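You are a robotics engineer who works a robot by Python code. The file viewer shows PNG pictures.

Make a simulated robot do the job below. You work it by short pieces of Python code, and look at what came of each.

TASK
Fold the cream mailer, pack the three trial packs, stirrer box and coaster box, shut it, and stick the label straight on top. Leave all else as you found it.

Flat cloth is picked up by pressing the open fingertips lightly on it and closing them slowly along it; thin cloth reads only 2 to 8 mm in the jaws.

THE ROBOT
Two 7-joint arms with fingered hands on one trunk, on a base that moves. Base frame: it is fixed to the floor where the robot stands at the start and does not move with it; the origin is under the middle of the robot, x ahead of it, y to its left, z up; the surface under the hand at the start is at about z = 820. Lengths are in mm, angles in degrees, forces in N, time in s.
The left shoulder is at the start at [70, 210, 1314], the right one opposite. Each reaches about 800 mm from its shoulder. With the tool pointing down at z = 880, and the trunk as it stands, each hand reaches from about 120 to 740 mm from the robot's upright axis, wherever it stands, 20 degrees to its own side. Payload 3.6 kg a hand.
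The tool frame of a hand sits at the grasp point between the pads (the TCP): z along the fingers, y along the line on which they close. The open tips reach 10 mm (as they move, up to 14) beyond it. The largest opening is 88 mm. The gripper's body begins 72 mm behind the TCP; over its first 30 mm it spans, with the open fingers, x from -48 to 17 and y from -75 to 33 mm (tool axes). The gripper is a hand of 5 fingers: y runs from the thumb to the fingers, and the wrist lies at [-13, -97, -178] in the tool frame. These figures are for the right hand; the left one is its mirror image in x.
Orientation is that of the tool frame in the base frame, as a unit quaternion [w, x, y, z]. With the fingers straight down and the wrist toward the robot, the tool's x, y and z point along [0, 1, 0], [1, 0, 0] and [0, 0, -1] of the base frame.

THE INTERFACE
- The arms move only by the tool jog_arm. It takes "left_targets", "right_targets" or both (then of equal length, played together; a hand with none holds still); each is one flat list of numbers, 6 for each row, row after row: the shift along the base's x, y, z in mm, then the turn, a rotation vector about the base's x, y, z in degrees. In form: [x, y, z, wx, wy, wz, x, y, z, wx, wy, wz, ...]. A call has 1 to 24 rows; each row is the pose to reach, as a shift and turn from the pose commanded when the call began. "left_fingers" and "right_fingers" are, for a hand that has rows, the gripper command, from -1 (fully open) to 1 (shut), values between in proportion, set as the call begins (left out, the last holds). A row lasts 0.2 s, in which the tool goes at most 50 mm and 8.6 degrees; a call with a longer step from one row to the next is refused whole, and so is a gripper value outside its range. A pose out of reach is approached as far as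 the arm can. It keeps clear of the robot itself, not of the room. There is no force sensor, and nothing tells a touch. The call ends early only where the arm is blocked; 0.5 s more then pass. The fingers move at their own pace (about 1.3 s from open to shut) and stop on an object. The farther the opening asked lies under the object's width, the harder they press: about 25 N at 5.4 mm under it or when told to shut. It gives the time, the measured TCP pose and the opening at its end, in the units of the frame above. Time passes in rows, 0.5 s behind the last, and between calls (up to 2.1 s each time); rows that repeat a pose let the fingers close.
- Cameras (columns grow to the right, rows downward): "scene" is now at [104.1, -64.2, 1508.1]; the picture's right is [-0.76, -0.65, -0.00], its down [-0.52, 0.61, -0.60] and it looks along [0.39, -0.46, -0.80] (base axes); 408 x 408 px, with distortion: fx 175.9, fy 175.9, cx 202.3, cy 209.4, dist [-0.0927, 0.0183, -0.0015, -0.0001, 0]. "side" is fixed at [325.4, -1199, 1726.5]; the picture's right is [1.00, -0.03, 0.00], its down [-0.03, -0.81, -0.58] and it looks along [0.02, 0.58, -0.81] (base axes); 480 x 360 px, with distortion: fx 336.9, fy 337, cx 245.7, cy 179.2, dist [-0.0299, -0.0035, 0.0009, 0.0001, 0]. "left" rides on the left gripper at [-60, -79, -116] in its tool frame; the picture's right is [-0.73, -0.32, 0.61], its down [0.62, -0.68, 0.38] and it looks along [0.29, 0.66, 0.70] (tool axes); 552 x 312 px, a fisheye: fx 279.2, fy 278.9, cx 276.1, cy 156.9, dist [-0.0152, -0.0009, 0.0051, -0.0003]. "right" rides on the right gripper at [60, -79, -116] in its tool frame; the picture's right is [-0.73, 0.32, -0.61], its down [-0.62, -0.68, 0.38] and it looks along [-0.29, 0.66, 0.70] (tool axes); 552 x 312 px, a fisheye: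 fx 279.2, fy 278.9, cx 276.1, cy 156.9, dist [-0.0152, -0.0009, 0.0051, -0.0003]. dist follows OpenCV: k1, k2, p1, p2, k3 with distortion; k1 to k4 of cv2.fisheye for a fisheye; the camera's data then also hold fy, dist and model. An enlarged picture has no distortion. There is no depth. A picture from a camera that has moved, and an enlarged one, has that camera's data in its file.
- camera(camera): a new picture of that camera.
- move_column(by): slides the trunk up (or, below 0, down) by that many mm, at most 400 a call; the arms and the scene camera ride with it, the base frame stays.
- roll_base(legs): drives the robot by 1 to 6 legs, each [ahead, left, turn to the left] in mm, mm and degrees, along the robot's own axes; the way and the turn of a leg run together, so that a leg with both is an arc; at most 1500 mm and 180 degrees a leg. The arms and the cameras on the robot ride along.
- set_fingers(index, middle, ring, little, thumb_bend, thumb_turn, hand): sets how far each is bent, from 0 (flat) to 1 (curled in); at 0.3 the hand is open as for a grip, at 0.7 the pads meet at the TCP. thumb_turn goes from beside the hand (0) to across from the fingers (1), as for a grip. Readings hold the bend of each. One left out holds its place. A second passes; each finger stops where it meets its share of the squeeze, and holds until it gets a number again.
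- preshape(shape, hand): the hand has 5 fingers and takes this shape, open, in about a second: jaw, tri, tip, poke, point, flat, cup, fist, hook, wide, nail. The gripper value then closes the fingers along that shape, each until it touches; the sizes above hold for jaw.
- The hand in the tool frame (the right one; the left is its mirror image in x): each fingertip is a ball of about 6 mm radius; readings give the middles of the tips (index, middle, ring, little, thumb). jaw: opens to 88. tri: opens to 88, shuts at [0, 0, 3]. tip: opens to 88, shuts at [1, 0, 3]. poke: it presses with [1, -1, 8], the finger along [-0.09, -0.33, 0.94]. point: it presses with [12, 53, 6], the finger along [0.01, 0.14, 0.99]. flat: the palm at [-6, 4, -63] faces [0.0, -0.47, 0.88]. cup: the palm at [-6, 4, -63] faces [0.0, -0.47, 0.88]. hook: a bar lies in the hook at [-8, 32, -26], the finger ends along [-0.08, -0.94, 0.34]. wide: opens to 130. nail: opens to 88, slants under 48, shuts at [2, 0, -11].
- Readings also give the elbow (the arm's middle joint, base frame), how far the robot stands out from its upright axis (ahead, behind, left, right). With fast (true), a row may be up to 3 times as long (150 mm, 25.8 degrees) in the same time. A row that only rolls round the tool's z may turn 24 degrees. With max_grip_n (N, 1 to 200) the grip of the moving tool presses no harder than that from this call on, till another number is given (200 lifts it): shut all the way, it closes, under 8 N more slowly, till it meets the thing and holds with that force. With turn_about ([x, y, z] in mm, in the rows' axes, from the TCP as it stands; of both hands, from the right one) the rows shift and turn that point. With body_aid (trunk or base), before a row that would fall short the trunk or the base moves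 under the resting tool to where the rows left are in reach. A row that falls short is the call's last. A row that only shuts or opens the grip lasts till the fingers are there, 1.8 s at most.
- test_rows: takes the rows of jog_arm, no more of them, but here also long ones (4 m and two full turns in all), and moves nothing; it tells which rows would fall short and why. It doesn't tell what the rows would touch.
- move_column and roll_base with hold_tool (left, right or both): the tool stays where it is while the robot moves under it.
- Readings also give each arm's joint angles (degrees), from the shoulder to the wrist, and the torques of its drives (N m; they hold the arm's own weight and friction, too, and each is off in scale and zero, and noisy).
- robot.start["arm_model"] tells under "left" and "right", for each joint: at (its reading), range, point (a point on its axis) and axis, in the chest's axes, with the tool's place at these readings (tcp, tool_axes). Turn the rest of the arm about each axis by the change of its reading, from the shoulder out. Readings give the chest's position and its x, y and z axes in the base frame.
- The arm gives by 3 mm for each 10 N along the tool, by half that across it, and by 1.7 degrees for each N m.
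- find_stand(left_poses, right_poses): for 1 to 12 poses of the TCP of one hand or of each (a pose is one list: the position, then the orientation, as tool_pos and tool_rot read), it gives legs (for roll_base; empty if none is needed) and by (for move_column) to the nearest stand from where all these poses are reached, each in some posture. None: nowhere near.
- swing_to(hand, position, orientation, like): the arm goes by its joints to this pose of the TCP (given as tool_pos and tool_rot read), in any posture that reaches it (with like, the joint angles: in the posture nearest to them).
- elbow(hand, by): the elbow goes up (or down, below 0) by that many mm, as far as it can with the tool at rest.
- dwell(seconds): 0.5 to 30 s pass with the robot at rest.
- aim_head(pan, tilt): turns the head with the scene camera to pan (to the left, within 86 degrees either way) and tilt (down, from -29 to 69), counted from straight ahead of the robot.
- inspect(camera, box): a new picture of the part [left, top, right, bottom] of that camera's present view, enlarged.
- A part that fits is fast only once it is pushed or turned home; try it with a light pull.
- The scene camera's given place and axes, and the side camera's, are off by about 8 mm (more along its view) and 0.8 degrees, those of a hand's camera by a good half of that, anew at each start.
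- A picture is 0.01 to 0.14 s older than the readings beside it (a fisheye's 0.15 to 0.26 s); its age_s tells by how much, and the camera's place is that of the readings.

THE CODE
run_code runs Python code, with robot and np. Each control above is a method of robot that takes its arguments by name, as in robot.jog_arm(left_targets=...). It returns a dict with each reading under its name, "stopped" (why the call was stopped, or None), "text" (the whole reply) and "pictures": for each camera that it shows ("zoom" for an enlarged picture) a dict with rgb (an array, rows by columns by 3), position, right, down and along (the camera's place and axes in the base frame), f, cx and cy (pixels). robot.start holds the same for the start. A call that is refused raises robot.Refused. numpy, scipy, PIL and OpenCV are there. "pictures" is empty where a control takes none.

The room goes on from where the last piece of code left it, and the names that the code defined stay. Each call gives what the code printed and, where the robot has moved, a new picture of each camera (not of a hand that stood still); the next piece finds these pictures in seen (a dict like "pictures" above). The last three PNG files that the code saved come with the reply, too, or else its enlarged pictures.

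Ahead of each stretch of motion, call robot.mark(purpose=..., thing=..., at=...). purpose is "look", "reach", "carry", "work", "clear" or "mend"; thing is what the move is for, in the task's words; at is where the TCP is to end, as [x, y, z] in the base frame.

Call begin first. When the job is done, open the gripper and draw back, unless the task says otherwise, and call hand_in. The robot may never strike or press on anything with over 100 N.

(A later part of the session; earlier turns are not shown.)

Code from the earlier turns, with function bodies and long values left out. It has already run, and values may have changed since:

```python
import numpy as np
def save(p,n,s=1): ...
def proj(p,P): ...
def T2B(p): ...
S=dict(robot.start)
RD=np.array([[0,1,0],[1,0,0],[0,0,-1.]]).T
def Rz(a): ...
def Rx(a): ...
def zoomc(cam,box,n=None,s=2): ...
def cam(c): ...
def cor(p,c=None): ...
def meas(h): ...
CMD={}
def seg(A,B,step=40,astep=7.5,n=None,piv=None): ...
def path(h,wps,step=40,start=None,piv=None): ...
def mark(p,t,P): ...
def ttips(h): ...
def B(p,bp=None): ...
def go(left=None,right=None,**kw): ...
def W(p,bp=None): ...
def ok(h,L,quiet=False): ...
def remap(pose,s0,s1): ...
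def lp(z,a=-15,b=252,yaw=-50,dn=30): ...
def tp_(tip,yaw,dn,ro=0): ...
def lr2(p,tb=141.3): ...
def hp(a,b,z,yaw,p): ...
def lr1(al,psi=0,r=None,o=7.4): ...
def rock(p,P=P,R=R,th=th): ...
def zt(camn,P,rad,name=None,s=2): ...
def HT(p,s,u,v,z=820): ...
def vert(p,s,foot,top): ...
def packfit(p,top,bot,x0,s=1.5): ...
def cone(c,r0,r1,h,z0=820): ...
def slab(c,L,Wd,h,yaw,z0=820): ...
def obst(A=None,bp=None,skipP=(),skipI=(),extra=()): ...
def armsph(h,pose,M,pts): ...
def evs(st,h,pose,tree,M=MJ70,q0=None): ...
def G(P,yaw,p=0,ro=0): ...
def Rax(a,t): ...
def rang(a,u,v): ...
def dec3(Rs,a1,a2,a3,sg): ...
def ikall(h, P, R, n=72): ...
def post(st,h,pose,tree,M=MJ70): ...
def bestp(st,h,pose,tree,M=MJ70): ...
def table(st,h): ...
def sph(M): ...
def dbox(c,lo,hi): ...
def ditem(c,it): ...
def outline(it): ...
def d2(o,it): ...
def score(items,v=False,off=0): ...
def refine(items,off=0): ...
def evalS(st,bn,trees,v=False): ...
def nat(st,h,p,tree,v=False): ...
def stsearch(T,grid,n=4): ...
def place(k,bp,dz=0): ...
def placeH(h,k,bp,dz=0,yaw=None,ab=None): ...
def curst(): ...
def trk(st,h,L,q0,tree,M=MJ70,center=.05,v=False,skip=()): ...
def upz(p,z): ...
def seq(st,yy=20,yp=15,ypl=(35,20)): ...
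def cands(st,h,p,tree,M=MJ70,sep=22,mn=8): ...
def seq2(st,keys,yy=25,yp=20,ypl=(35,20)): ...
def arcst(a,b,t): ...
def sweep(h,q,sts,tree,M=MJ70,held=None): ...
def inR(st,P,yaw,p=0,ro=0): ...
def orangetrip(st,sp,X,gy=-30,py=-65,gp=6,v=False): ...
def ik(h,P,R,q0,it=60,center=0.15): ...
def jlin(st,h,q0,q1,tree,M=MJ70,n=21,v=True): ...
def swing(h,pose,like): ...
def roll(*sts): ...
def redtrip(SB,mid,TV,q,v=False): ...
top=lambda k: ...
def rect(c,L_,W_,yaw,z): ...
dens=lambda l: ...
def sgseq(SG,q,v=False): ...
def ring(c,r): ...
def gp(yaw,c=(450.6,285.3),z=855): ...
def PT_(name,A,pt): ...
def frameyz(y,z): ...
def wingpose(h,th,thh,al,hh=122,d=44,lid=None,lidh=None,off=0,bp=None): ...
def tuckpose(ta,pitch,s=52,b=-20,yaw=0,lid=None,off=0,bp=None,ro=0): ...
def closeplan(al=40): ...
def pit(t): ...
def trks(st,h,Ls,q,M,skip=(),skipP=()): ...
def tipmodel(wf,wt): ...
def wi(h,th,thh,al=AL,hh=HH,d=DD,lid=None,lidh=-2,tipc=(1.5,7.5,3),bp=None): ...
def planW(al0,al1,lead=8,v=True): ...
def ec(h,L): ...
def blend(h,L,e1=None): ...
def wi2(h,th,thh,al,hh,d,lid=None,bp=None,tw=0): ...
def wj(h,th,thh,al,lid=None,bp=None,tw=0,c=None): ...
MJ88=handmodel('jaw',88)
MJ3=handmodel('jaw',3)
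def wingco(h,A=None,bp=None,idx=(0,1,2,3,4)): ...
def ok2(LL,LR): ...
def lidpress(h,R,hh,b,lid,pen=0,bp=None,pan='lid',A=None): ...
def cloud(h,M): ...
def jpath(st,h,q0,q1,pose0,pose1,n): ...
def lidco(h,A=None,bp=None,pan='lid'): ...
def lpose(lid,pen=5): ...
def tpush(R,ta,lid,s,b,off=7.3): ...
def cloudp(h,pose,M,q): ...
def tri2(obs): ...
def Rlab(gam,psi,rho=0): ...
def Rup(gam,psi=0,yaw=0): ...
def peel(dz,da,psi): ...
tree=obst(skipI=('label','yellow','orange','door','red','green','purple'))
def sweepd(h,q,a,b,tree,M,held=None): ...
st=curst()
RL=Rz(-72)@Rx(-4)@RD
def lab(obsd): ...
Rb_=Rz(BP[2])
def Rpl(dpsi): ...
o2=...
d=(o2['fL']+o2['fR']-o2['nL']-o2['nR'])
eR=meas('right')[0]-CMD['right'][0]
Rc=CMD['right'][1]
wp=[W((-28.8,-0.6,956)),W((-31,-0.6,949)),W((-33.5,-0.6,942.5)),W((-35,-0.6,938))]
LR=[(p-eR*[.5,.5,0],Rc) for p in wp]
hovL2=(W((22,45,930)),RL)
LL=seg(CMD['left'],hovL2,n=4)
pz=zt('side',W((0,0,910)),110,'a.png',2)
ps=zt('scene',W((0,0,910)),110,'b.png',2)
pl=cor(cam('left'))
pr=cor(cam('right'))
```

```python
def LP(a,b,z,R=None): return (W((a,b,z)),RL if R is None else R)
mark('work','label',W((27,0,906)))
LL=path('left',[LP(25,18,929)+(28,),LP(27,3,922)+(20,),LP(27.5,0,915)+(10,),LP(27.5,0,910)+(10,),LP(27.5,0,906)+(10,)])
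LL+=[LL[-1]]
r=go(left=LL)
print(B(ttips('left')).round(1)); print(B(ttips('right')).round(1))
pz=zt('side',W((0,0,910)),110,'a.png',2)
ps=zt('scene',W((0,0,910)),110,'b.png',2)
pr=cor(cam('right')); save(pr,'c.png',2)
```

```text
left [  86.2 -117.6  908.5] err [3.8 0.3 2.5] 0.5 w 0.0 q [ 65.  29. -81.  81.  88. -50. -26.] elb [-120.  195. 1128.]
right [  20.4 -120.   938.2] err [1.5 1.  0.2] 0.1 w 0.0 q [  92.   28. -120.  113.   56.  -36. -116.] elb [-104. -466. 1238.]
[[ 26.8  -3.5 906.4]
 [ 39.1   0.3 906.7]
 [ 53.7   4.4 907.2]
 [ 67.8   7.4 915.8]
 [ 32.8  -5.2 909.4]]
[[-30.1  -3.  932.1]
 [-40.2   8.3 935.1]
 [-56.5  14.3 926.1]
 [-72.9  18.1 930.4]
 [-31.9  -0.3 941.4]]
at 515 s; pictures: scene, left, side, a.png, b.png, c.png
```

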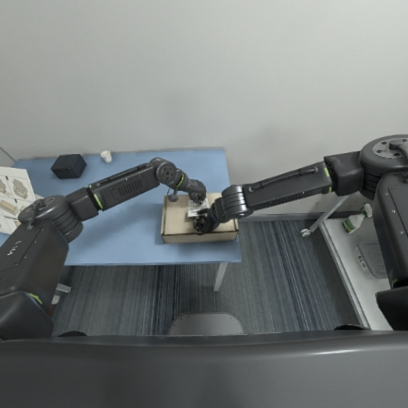

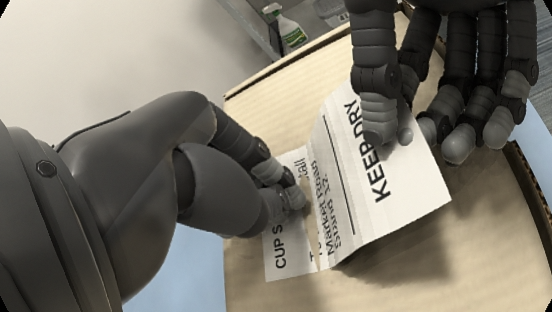

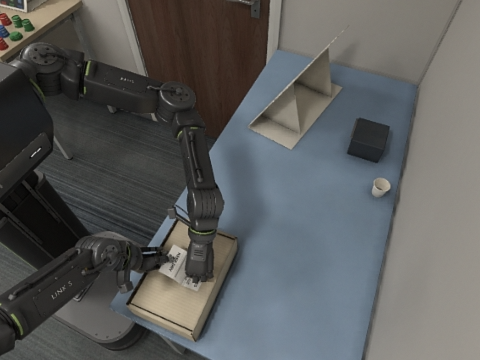

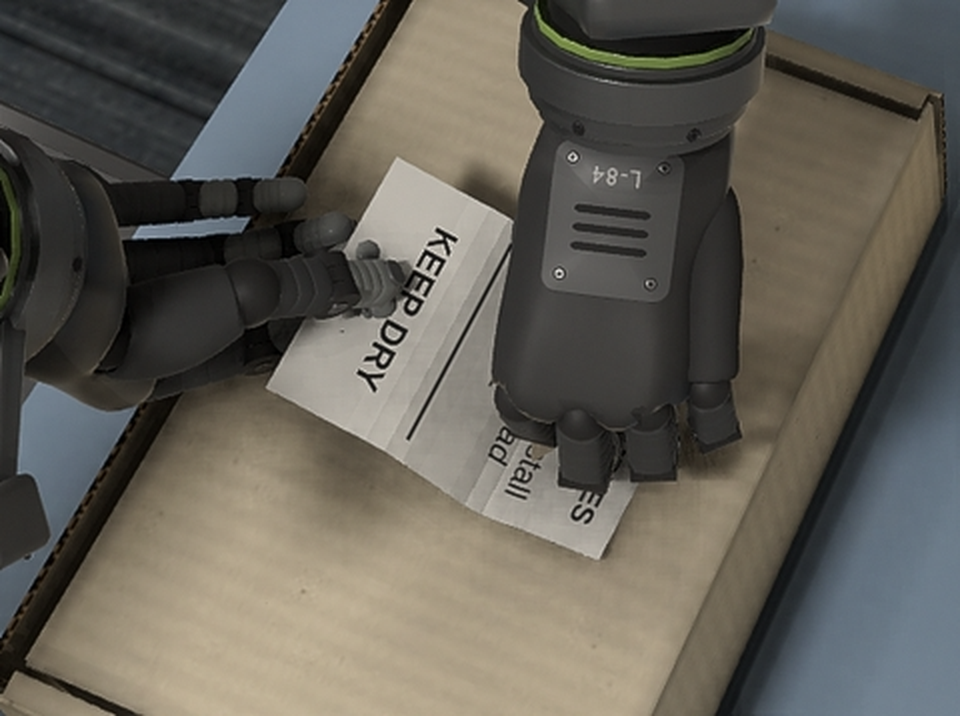

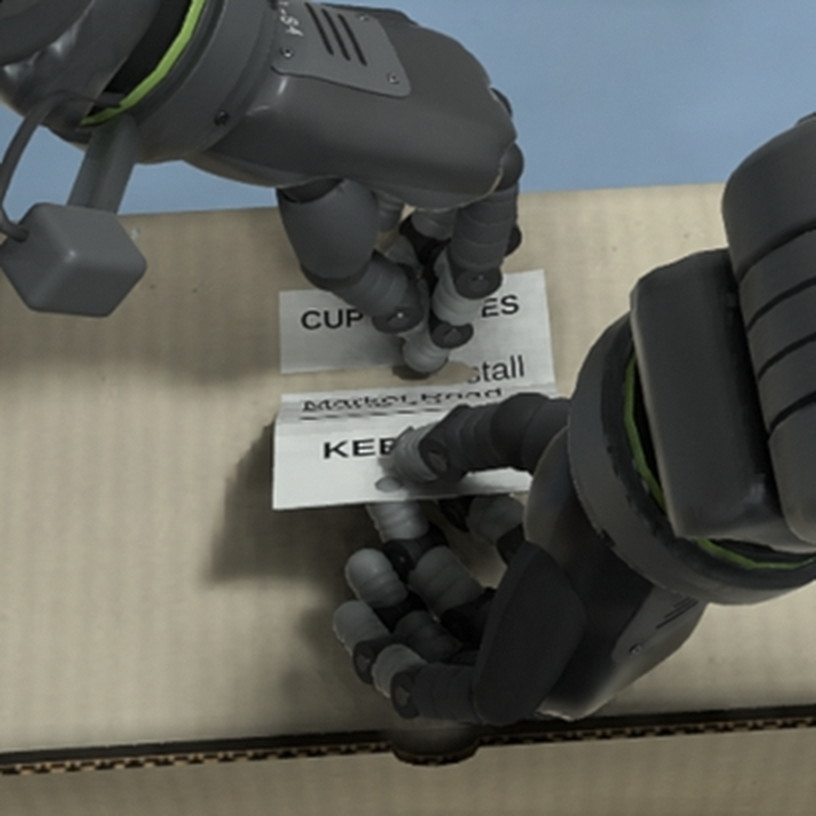

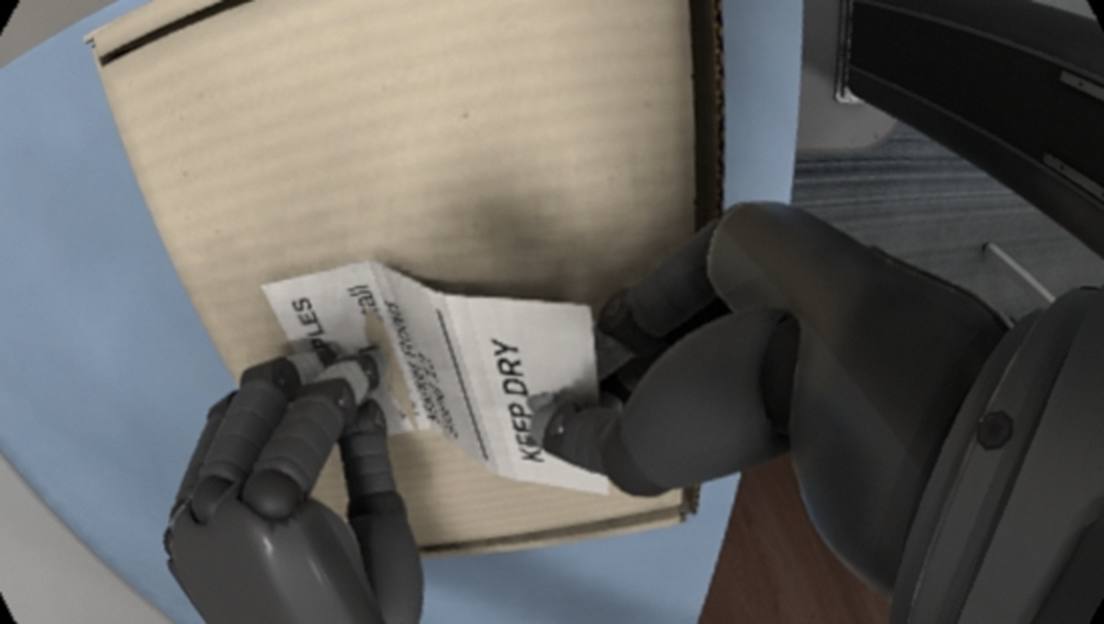

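```python
P,R=CMD['right']
u=lambda a,b,z:(P+Rb_@np.array([a,b,z],float),R)
mark('clear','label',u(-60,-40,12)[0])
LR=[u(0,0,0),u(0,0,0),u(-6,-2,0),u(-16,-7,1),u(-30,-16,4),u(-46,-28,8),u(-60,-40,12)]
r=go(right=LR,right_fingers=1-12/44)
print(B(ttips('left')).round(1)); print(B(ttips('right')).round(1))
pz=zt('side',W((0,0,910)),110,'a.png',2)
ps=zt('scene',W((0,0,910)),110,'b.png',2)
pl=cor(cam('left')); save(pl,'c.png',2)
```

```text
left [  86.1 -117.7  908.5] err [3.7 0.2 2.5] 0.5 w 0.0 q [ 65.  29. -81.  81.  88. -50. -26.] elb [-122.  197. 1133.]
right [ -39.1 -160.5  951. ] err [0.8 2.2 1. ] 0.1 w 12.7 q [  92.   39. -122.  129.   47.  -42. -110.] elb [-131. -519. 1240.]
[[ 26.7  -3.5 906.4]
 [ 39.    0.3 906.7]
 [ 53.6   4.4 907.2]
 [ 67.7   7.4 915.8]
 [ 32.7  -5.3 909.4]]
[[ -94.3  -42.   937.7]
 [-103.6  -31.4  940.6]
 [-114.4  -23.7  944.3]
 [-130.8  -20.6  950.3]
 [ -88.7  -36.3  961.1]]
at 518 s; pictures: scene, right, side, a.png, b.png, c.png
```

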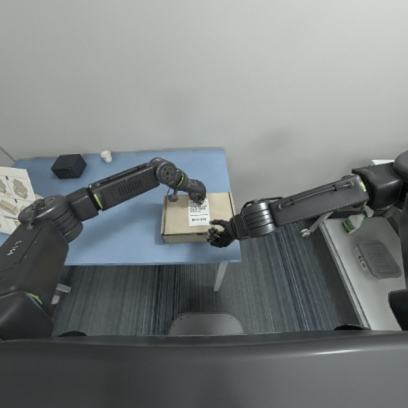

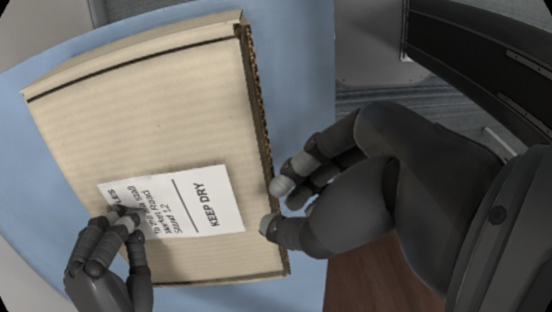

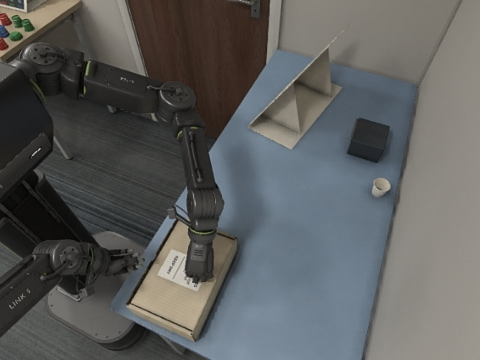

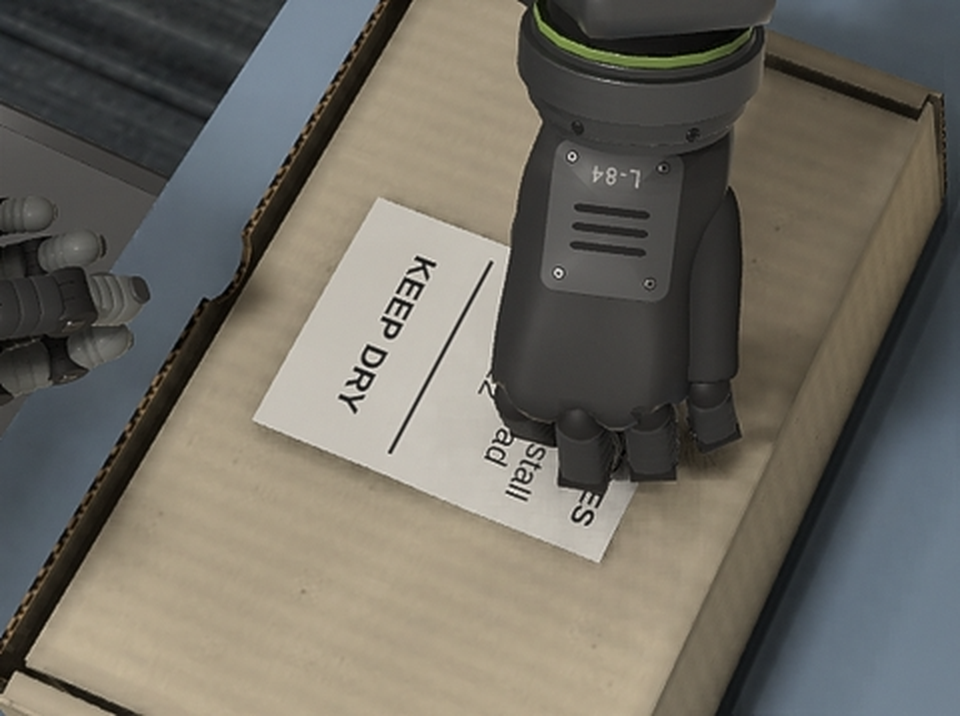

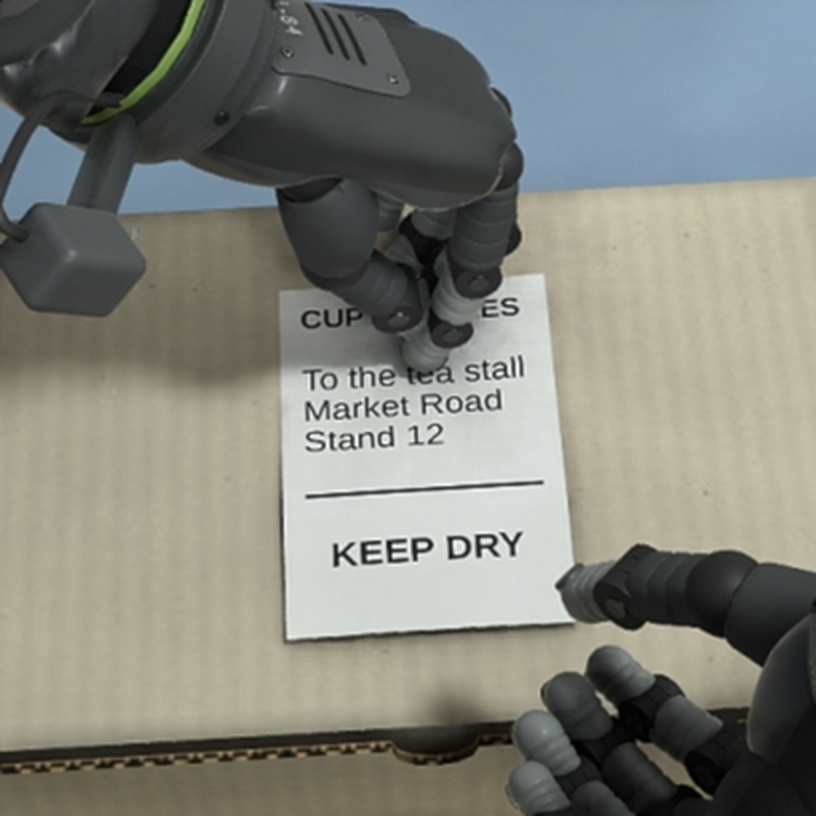

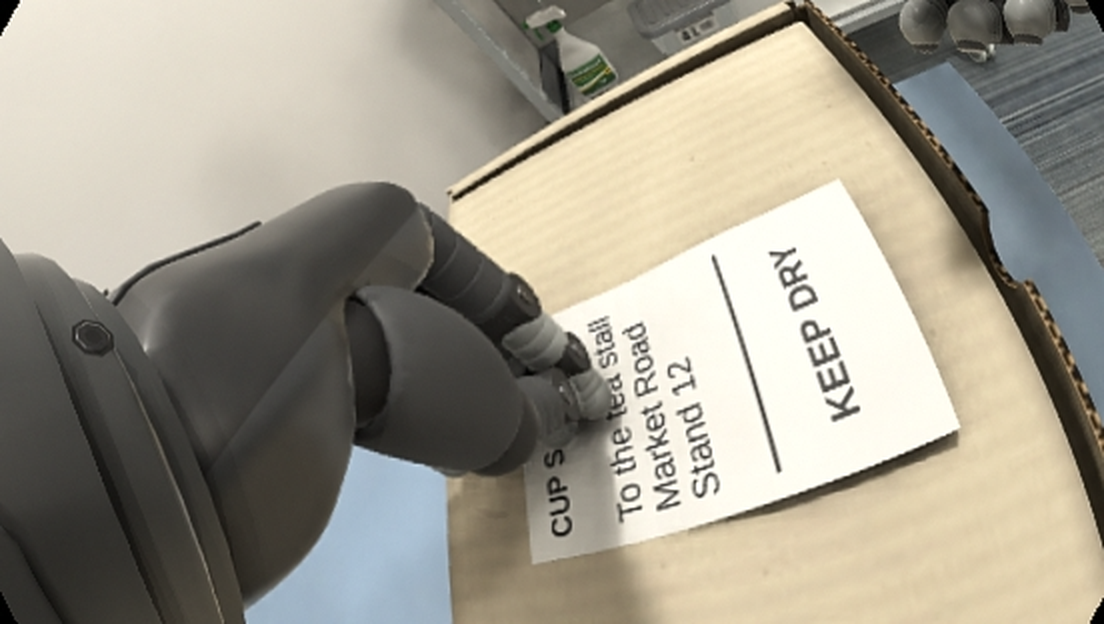

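```python
P,R=CMD['right']
LR=seg((P,R),(P+np.array([-45,-95,45.]),R),n=8)
q,oo=trk(st,'right',LR,S['right_joint angles'],tree,MJ88,0,True)
def dab(a0,a,b0,b,z):
    return [LP(a0,b0,913),LP(a0*.6+a*.4,b0*.6+b*.4,917),LP(a,b,914),LP(a,b,908.5),LP(a,b,z),LP(a,b,z),LP(a,b,z)]
LL=dab(27.5,-12,0,0,904.8)
q,oo=trk(st,'left',LL+dab(-12,-49,0,0,904),S['left_joint angles'],tree,MJ3,0,True)
mark('work','label',W((-12,0,905)))
LR=seg((P,R),(P+np.array([-45,-95,45.]),R),n=len(LL))
r=go(left=LL,right=LR,right_fingers=-1)
print(B(ttips('left')).round(1))
pz=zt('side',W((0,0,910)),110,'a.png',2)
ps=zt('scene',W((0,0,910)),110,'b.png',2)
pl=cor(cam('left')); save(pl,'c.png',2)
```

```text
mg [12, 10, 8, 6, 4, 2, -4, -10] 
  hand [21, 29, 36, 44, 52, 60, 69, 78] 
  arm [187, 195, 204, 214, 224, 234, 242, 250] 
  body 159.0 dq 7.0 q [ 109.   63. -135.  142.   61.  -37. -132.] E [-231. -608. 1279.]
  mg [30, 31, 32, 33, 33, 33, 33, 32, 32, 33, 34, 34, 34, 34] 
  hand [3, 7, 4, -2, -5, -5, -5, 3, 7, 4, -1, -6, -6, -6] 
  arm [141, 145, 142, 137, 133, 133, 133, 141, 145, 143, 137, 133, 133, 133] 
  body 253.0 dq 6.0 q [ 63.  36. -85. 101.  75. -47.  -8.] E [-141.  233. 1126.]
left [  46.6 -119.2  907.7] err [ 3.7 -0.2  2.9] 0.6 w 0.0 q [ 64.  33. -82.  93.  81. -48. -16.] elb [-134.  217. 1127.]
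right [ -82.7 -254.5  993.8] err [ 2.3  3.2 -1.2] 0.1 w 78.4 q [ 101.   65. -126.  144.   57.  -43. -130.] elb [-236. -614. 1254.]
[[-12.8  -3.9 905.6]
 [ -1.    2.2 904.7]
 [ 14.1   4.  906.4]
 [ 28.2   7.  915. ]
 [ -6.8  -5.7 908.6]]
at 521 s; pictures: scene, right, left, side, a.png, b.png, c.png
```

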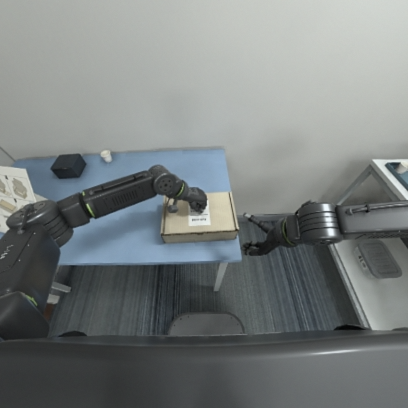

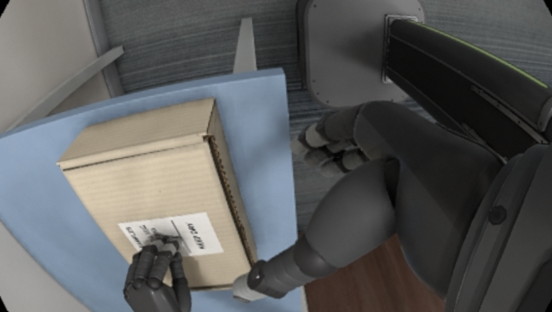

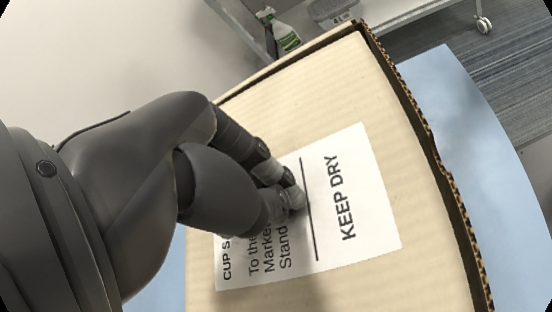

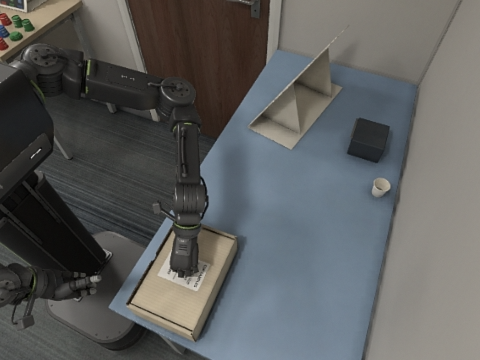

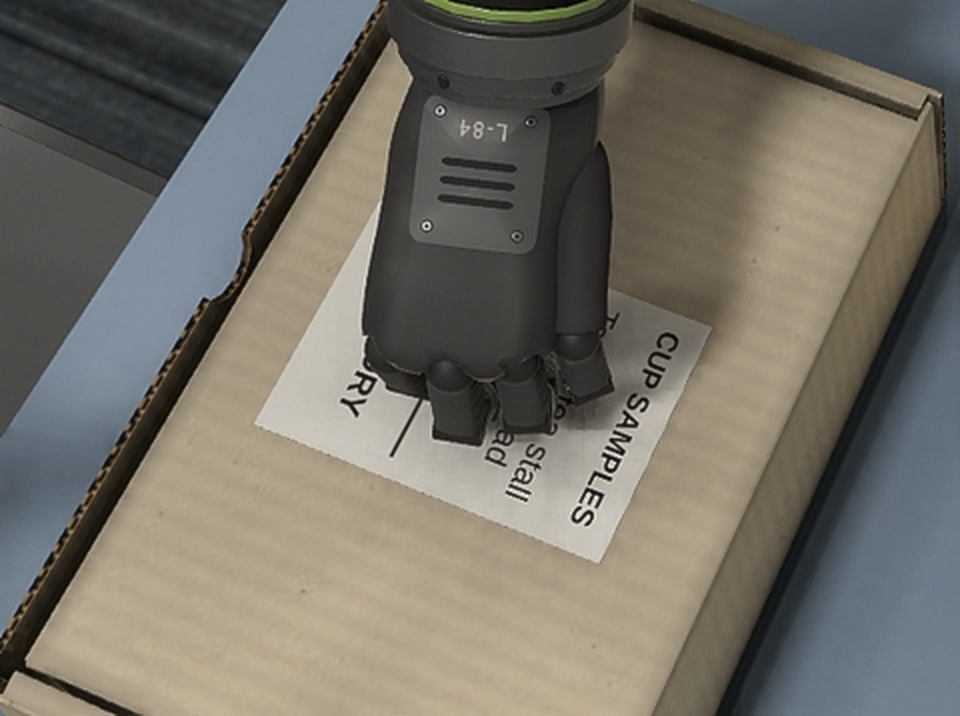

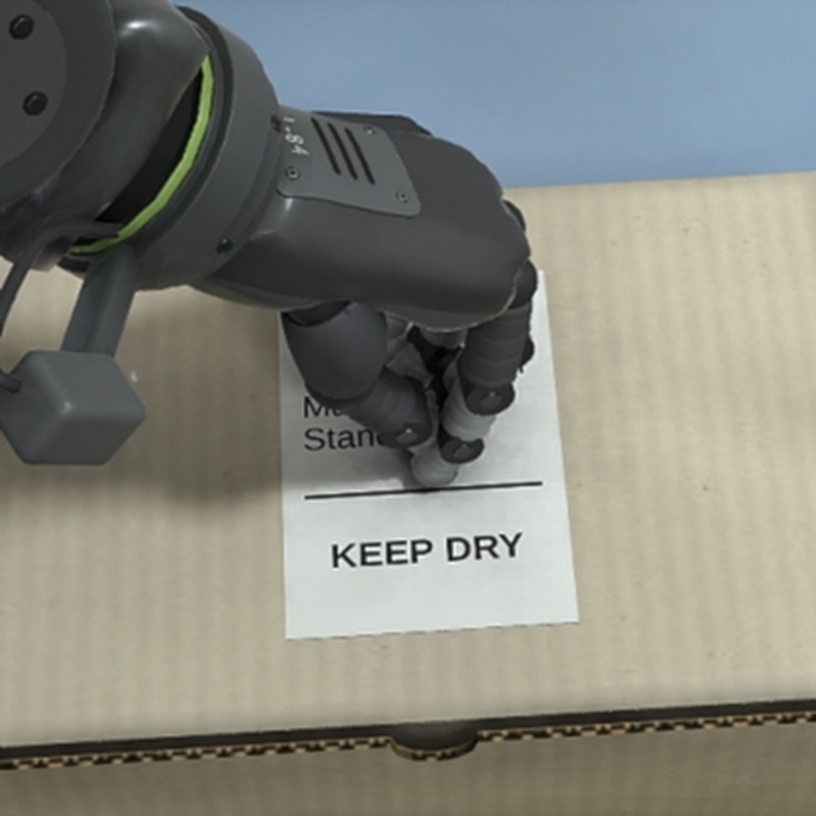

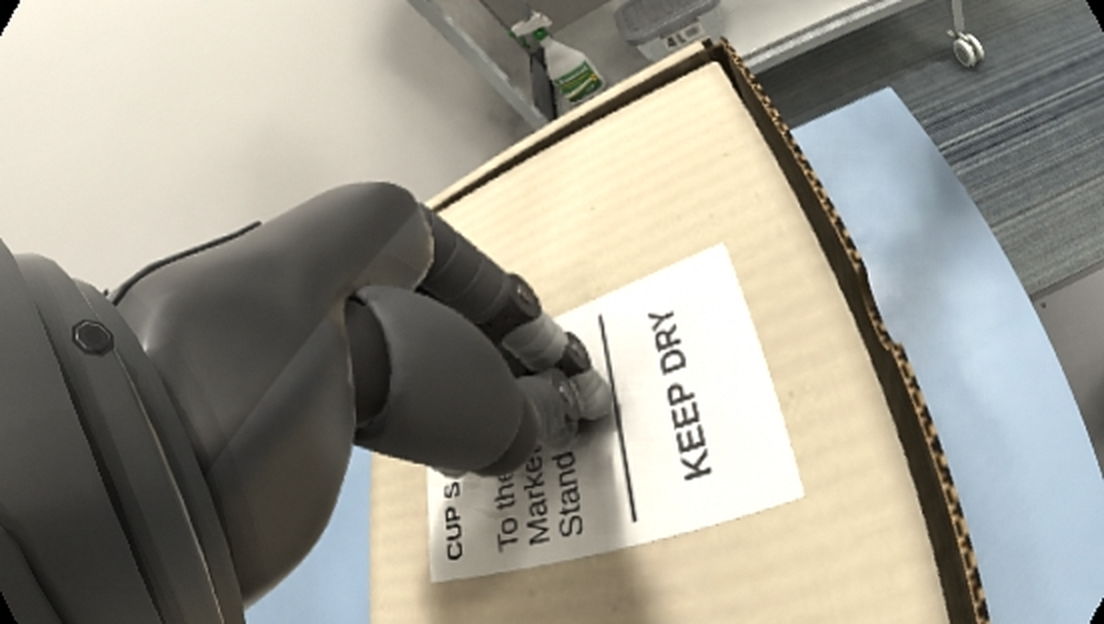

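```python
mark('work','label',W((-50,0,904)))
LL=dab(-12,-50.5,0,0,903.6)
r=go(left=LL)
print(B(ttips('left')).round(1))
pz=zt('side',W((0,0,910)),110,'a.png',2)
ps=zt('scene',W((0,0,910)),110,'b.png',2)
pr=cor(cam('right')); c=proj(pr,T2B(W((0,0,900))))[0]; p=zoomc('right',[c[0]-70,c[1]-50,c[0]+70,c[1]+50]); save(p,'c.png',2)
```

```text
left [   7.2 -119.8  907.8] err [2.8 0.3 4.2] 0.5 w 0.0 q [ 63.  37. -85. 102.  75. -47.  -8.] elb [-144.  231. 1126.]
right [ -83.  -254.6  993.9] err [ 2.   3.2 -1.1] 0.1 w 78.4 q [ 101.   65. -126.  144.   57.  -43. -129.] elb [-235. -615. 1257.]
[[-52.2  -3.4 905.7]
 [-40.3   2.7 904.8]
 [-25.3   4.5 906.5]
 [-11.2   7.5 915.1]
 [-46.2  -5.2 908.7]]
at 523 s; pictures: scene, left, side, a.png, b.png, c.png
```

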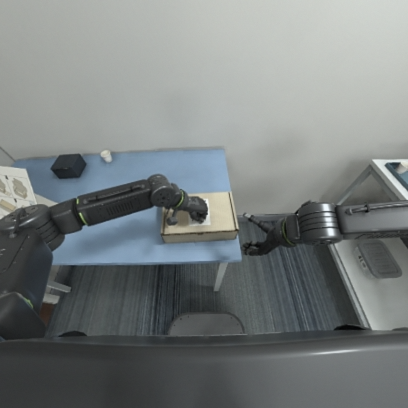

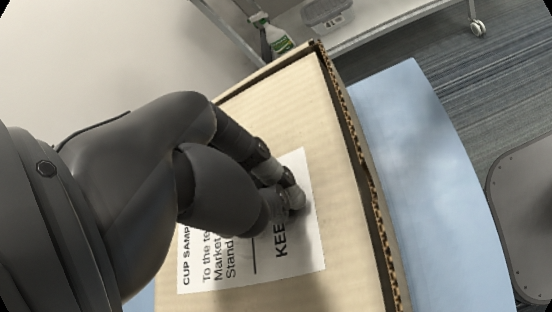

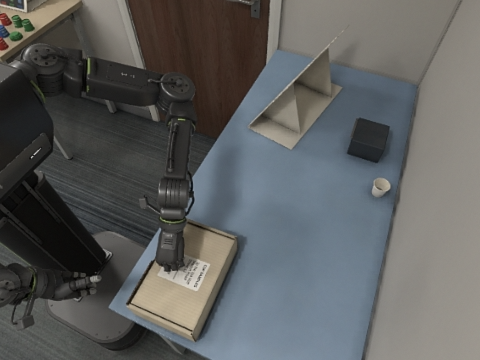

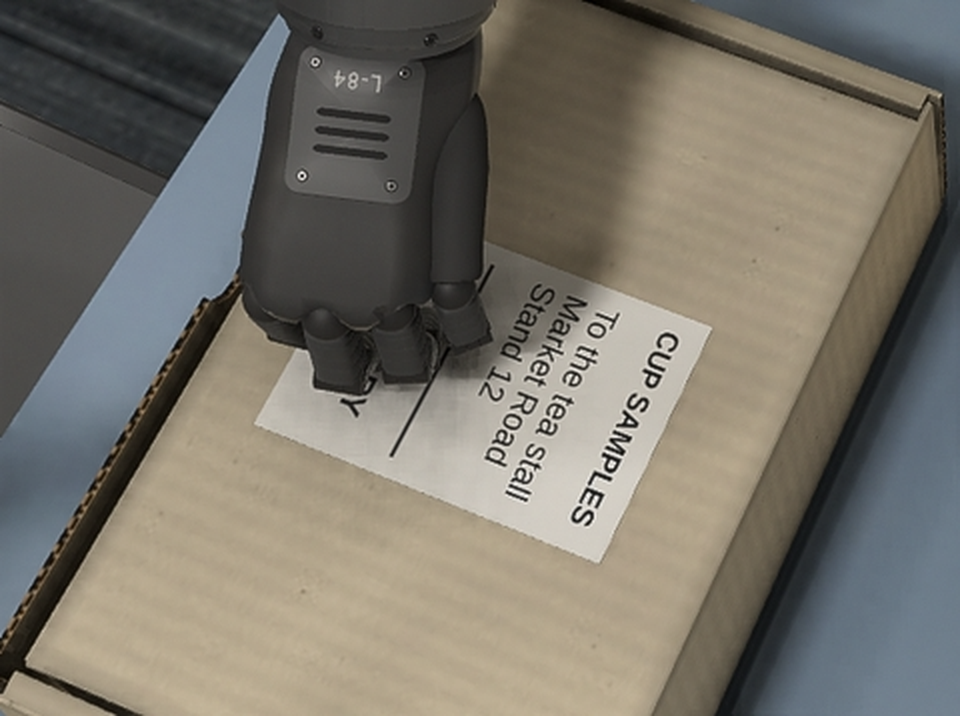

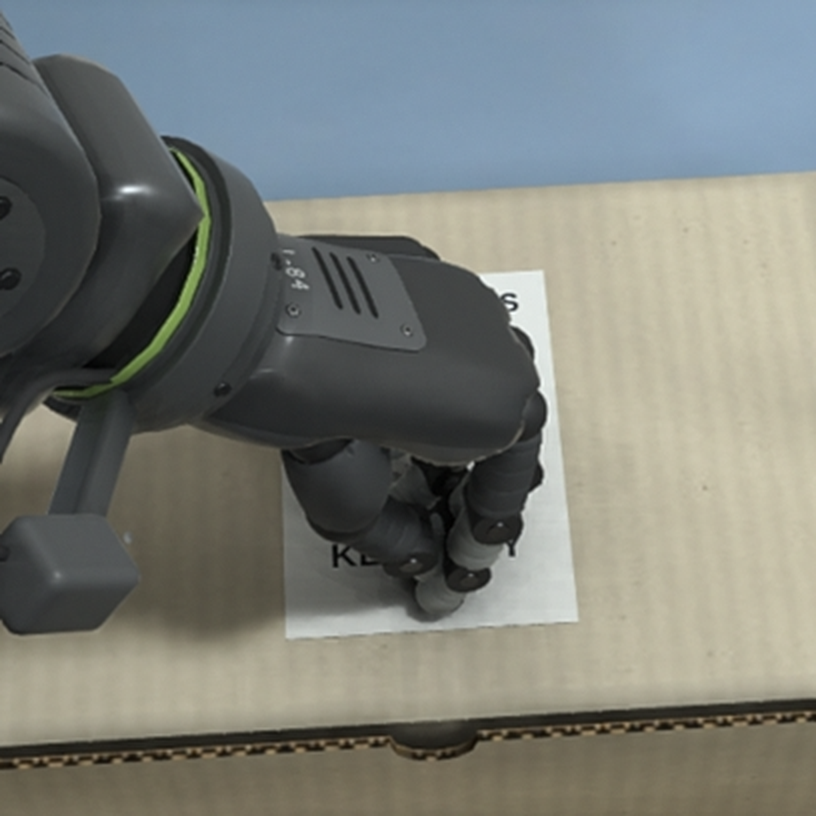

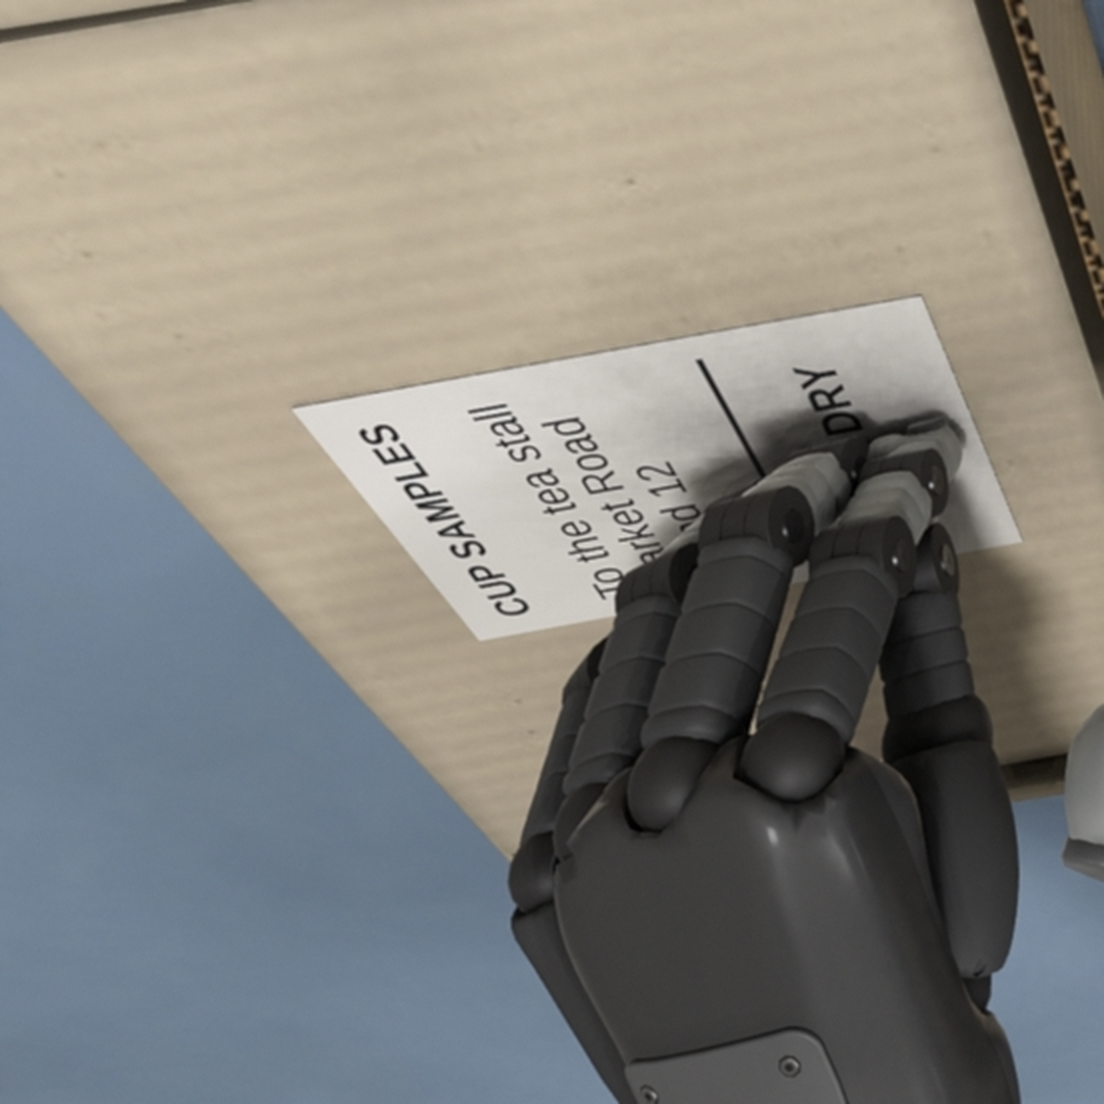

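```python
def dab2(a0,a,b0,b,z):
    return [LP(a0,b0,912),LP(a0*.5+a*.5,b0*.5+b*.5,916),LP(a,b,912),LP(a,b,z),LP(a,b,z),LP(a,b,z)]
pts_=[(-50.5,0,0),(-50.5,-26,904.8),(-12,-26,905),(26,-26,905.6),(26,25,905.6),(-12,25,905),(-50.5,25,904.8)]
LL=[]
for p0,p1 in zip(pts_[:-1],pts_[1:]): LL+=dab2(p0[0],p1[0],p0[1],p1[1],p1[2])
mark('work','label',W((26,-26,906)))
r=go(left=LL[:18])
print(B(ttips('left')).round(1))
mark('work','label',W((-50.5,25,905)))
r=go(left=LL[18:])
print(B(ttips('left')).round(1))
pz=zt('side',W((0,0,910)),110,'a.png',2)
ps=zt('scene',W((0,0,910)),110,'b.png',2)
```

```text
left [  81.7 -145.   909.7] err [ 0.1 -1.   4.1] 0.3 w 0.0 q [ 65.  25. -82.  80.  85. -50. -23.] elb [-116.  177. 1128.]
right [ -82.2 -255.2  993.8] err [ 2.7  2.5 -1.2] 0.2 w 78.4 q [ 101.   65. -126.  144.   56.  -43. -129.] elb [-235. -615. 1257.]
[[ 21.5 -30.6 907.7]
 [ 33.7 -24.9 908.4]
 [ 48.4 -22.8 908.3]
 [ 62.6 -19.8 916.8]
 [ 27.5 -32.4 910.6]]
left [  5.3 -95.7 906.5] err [ 1.6 -0.6  1.7] 0.4 w 0.0 q [ 61.  41. -83. 104.  76. -47. -12.] elb [-158.  253. 1129.]
right [ -81.5 -254.2  993. ] err [ 3.4  3.5 -2. ] 0.1 w 78.4 q [ 101.   65. -126.  144.   56.  -43. -129.] elb [-232. -613. 1258.]
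[[-53.4  20.7 904.5]
 [-41.1  26.6 903.8]
 [-26.5  28.6 905.1]
 [-12.4  31.6 913.7]
 [-47.4  19.  907.4]]
at 531 s; pictures: scene, left, side, a.png, b.png
```

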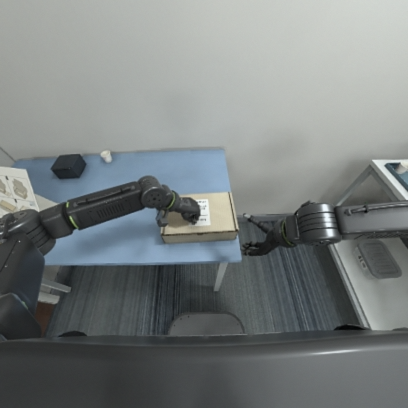

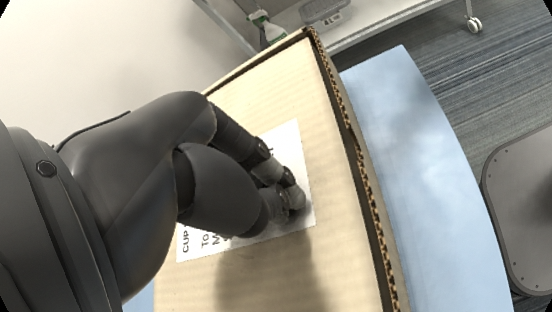

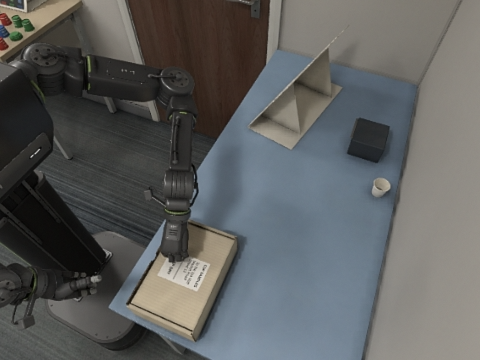

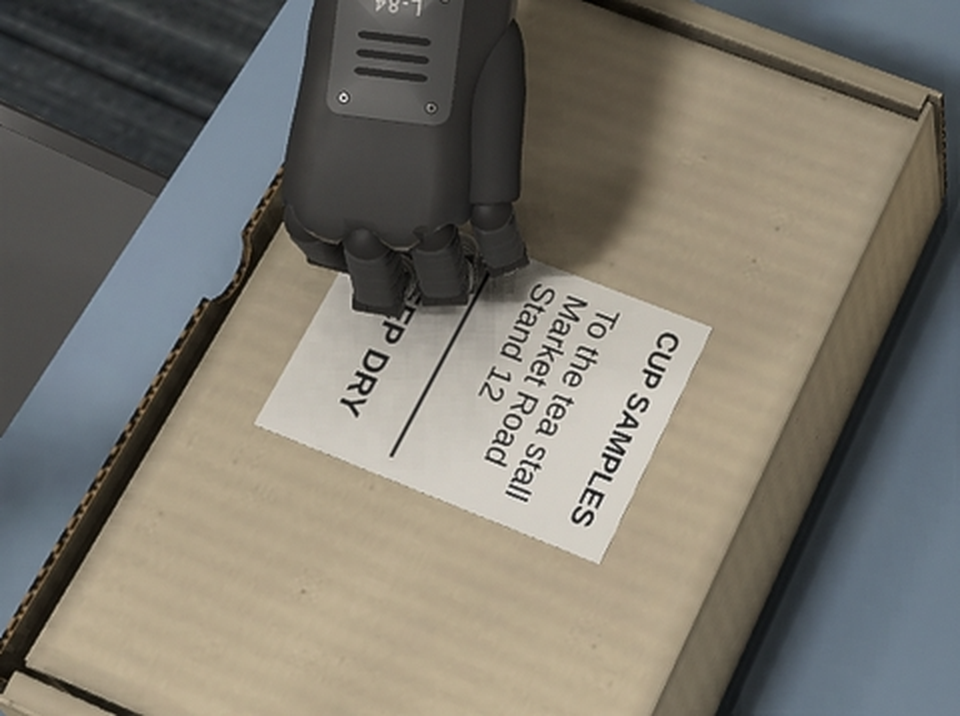

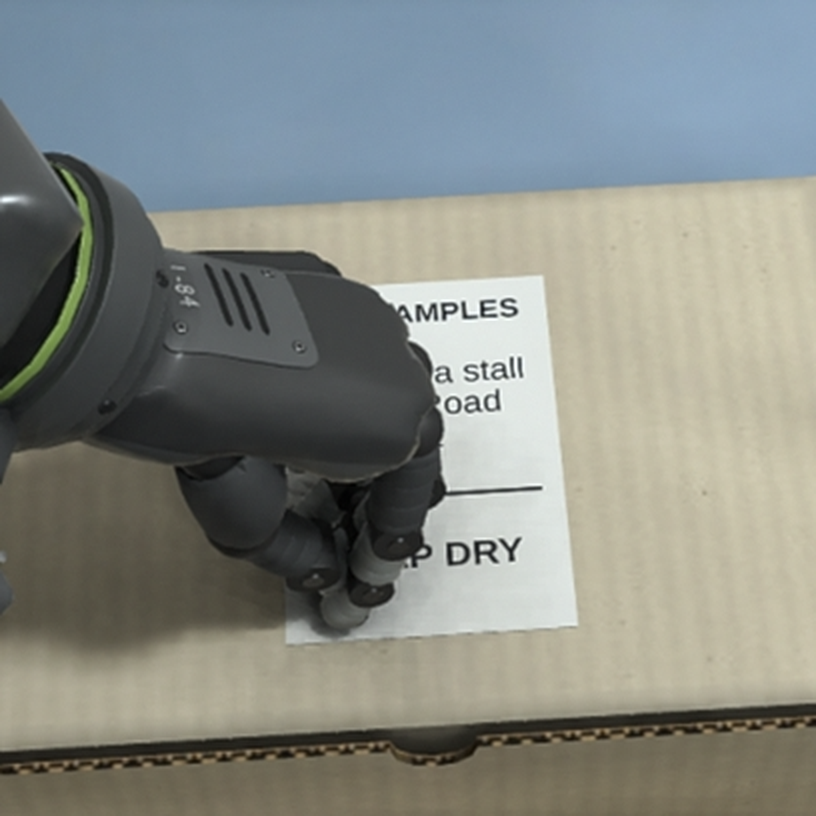

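```python
endL=(np.array([-70,110,1010.]),Rz(-62)@Rx(-2)@RD)
mark('clear','label',endL[0])
L1=[LP(-50.5,25,915),LP(-52,32,935),LP(-58,52,958)]
L2=path('left',[endL],38,start=L1[-1])
q,oo=trk(st,'left',L1+L2,S['left_joint angles'],tree,MJ88,0,True)
assert ok('left',L1+L2)
r=go(left=L1,quiet=True)
r=go(left=L2+[L2[-1]],left_fingers=-1)
pz=zt('side',W((0,0,890)),175,'a.png',2)
ps=zt('scene',W((0,0,890)),175,'b.png',2)
pr=cor(cam('right')); c=proj(pr,T2B(W((0,0,880))))[0]; p=zoomc('right',[max(0,c[0]-130),max(0,c[1]-130),c[0]+130,min(312,c[1]+130)]); save(p,'c.png',2)
```

```text
mg [32, 31, 29, 29, 25, 21, 19, 17, 16] 
  hand [5, 25, 48, 57, 66, 75, 82, 93, 112] 
  arm [142, 162, 186, 199, 214, 233, 254, 277, 295] 
  body 258.0 dq 7.0 q [ 64.  86. -75. 128.  98. -49. -25.] E [-328.  382. 1229.]
left [ -65.8  112.  1006.6] err [ 4.2  2.  -3.4] 0.3 w 85.7 q [ 63.  86. -74. 128.  99. -48. -26.] elb [-329.  380. 1228.]
right [ -80.5 -252.5  992.5] err [ 4.4  5.2 -2.5] 0.1 w 78.4 q [ 101.   65. -126.  144.   57.  -43. -129.] elb [-234. -613. 1254.]
at 535 s; pictures: scene, left, side, a.png, b.png, c.png
```

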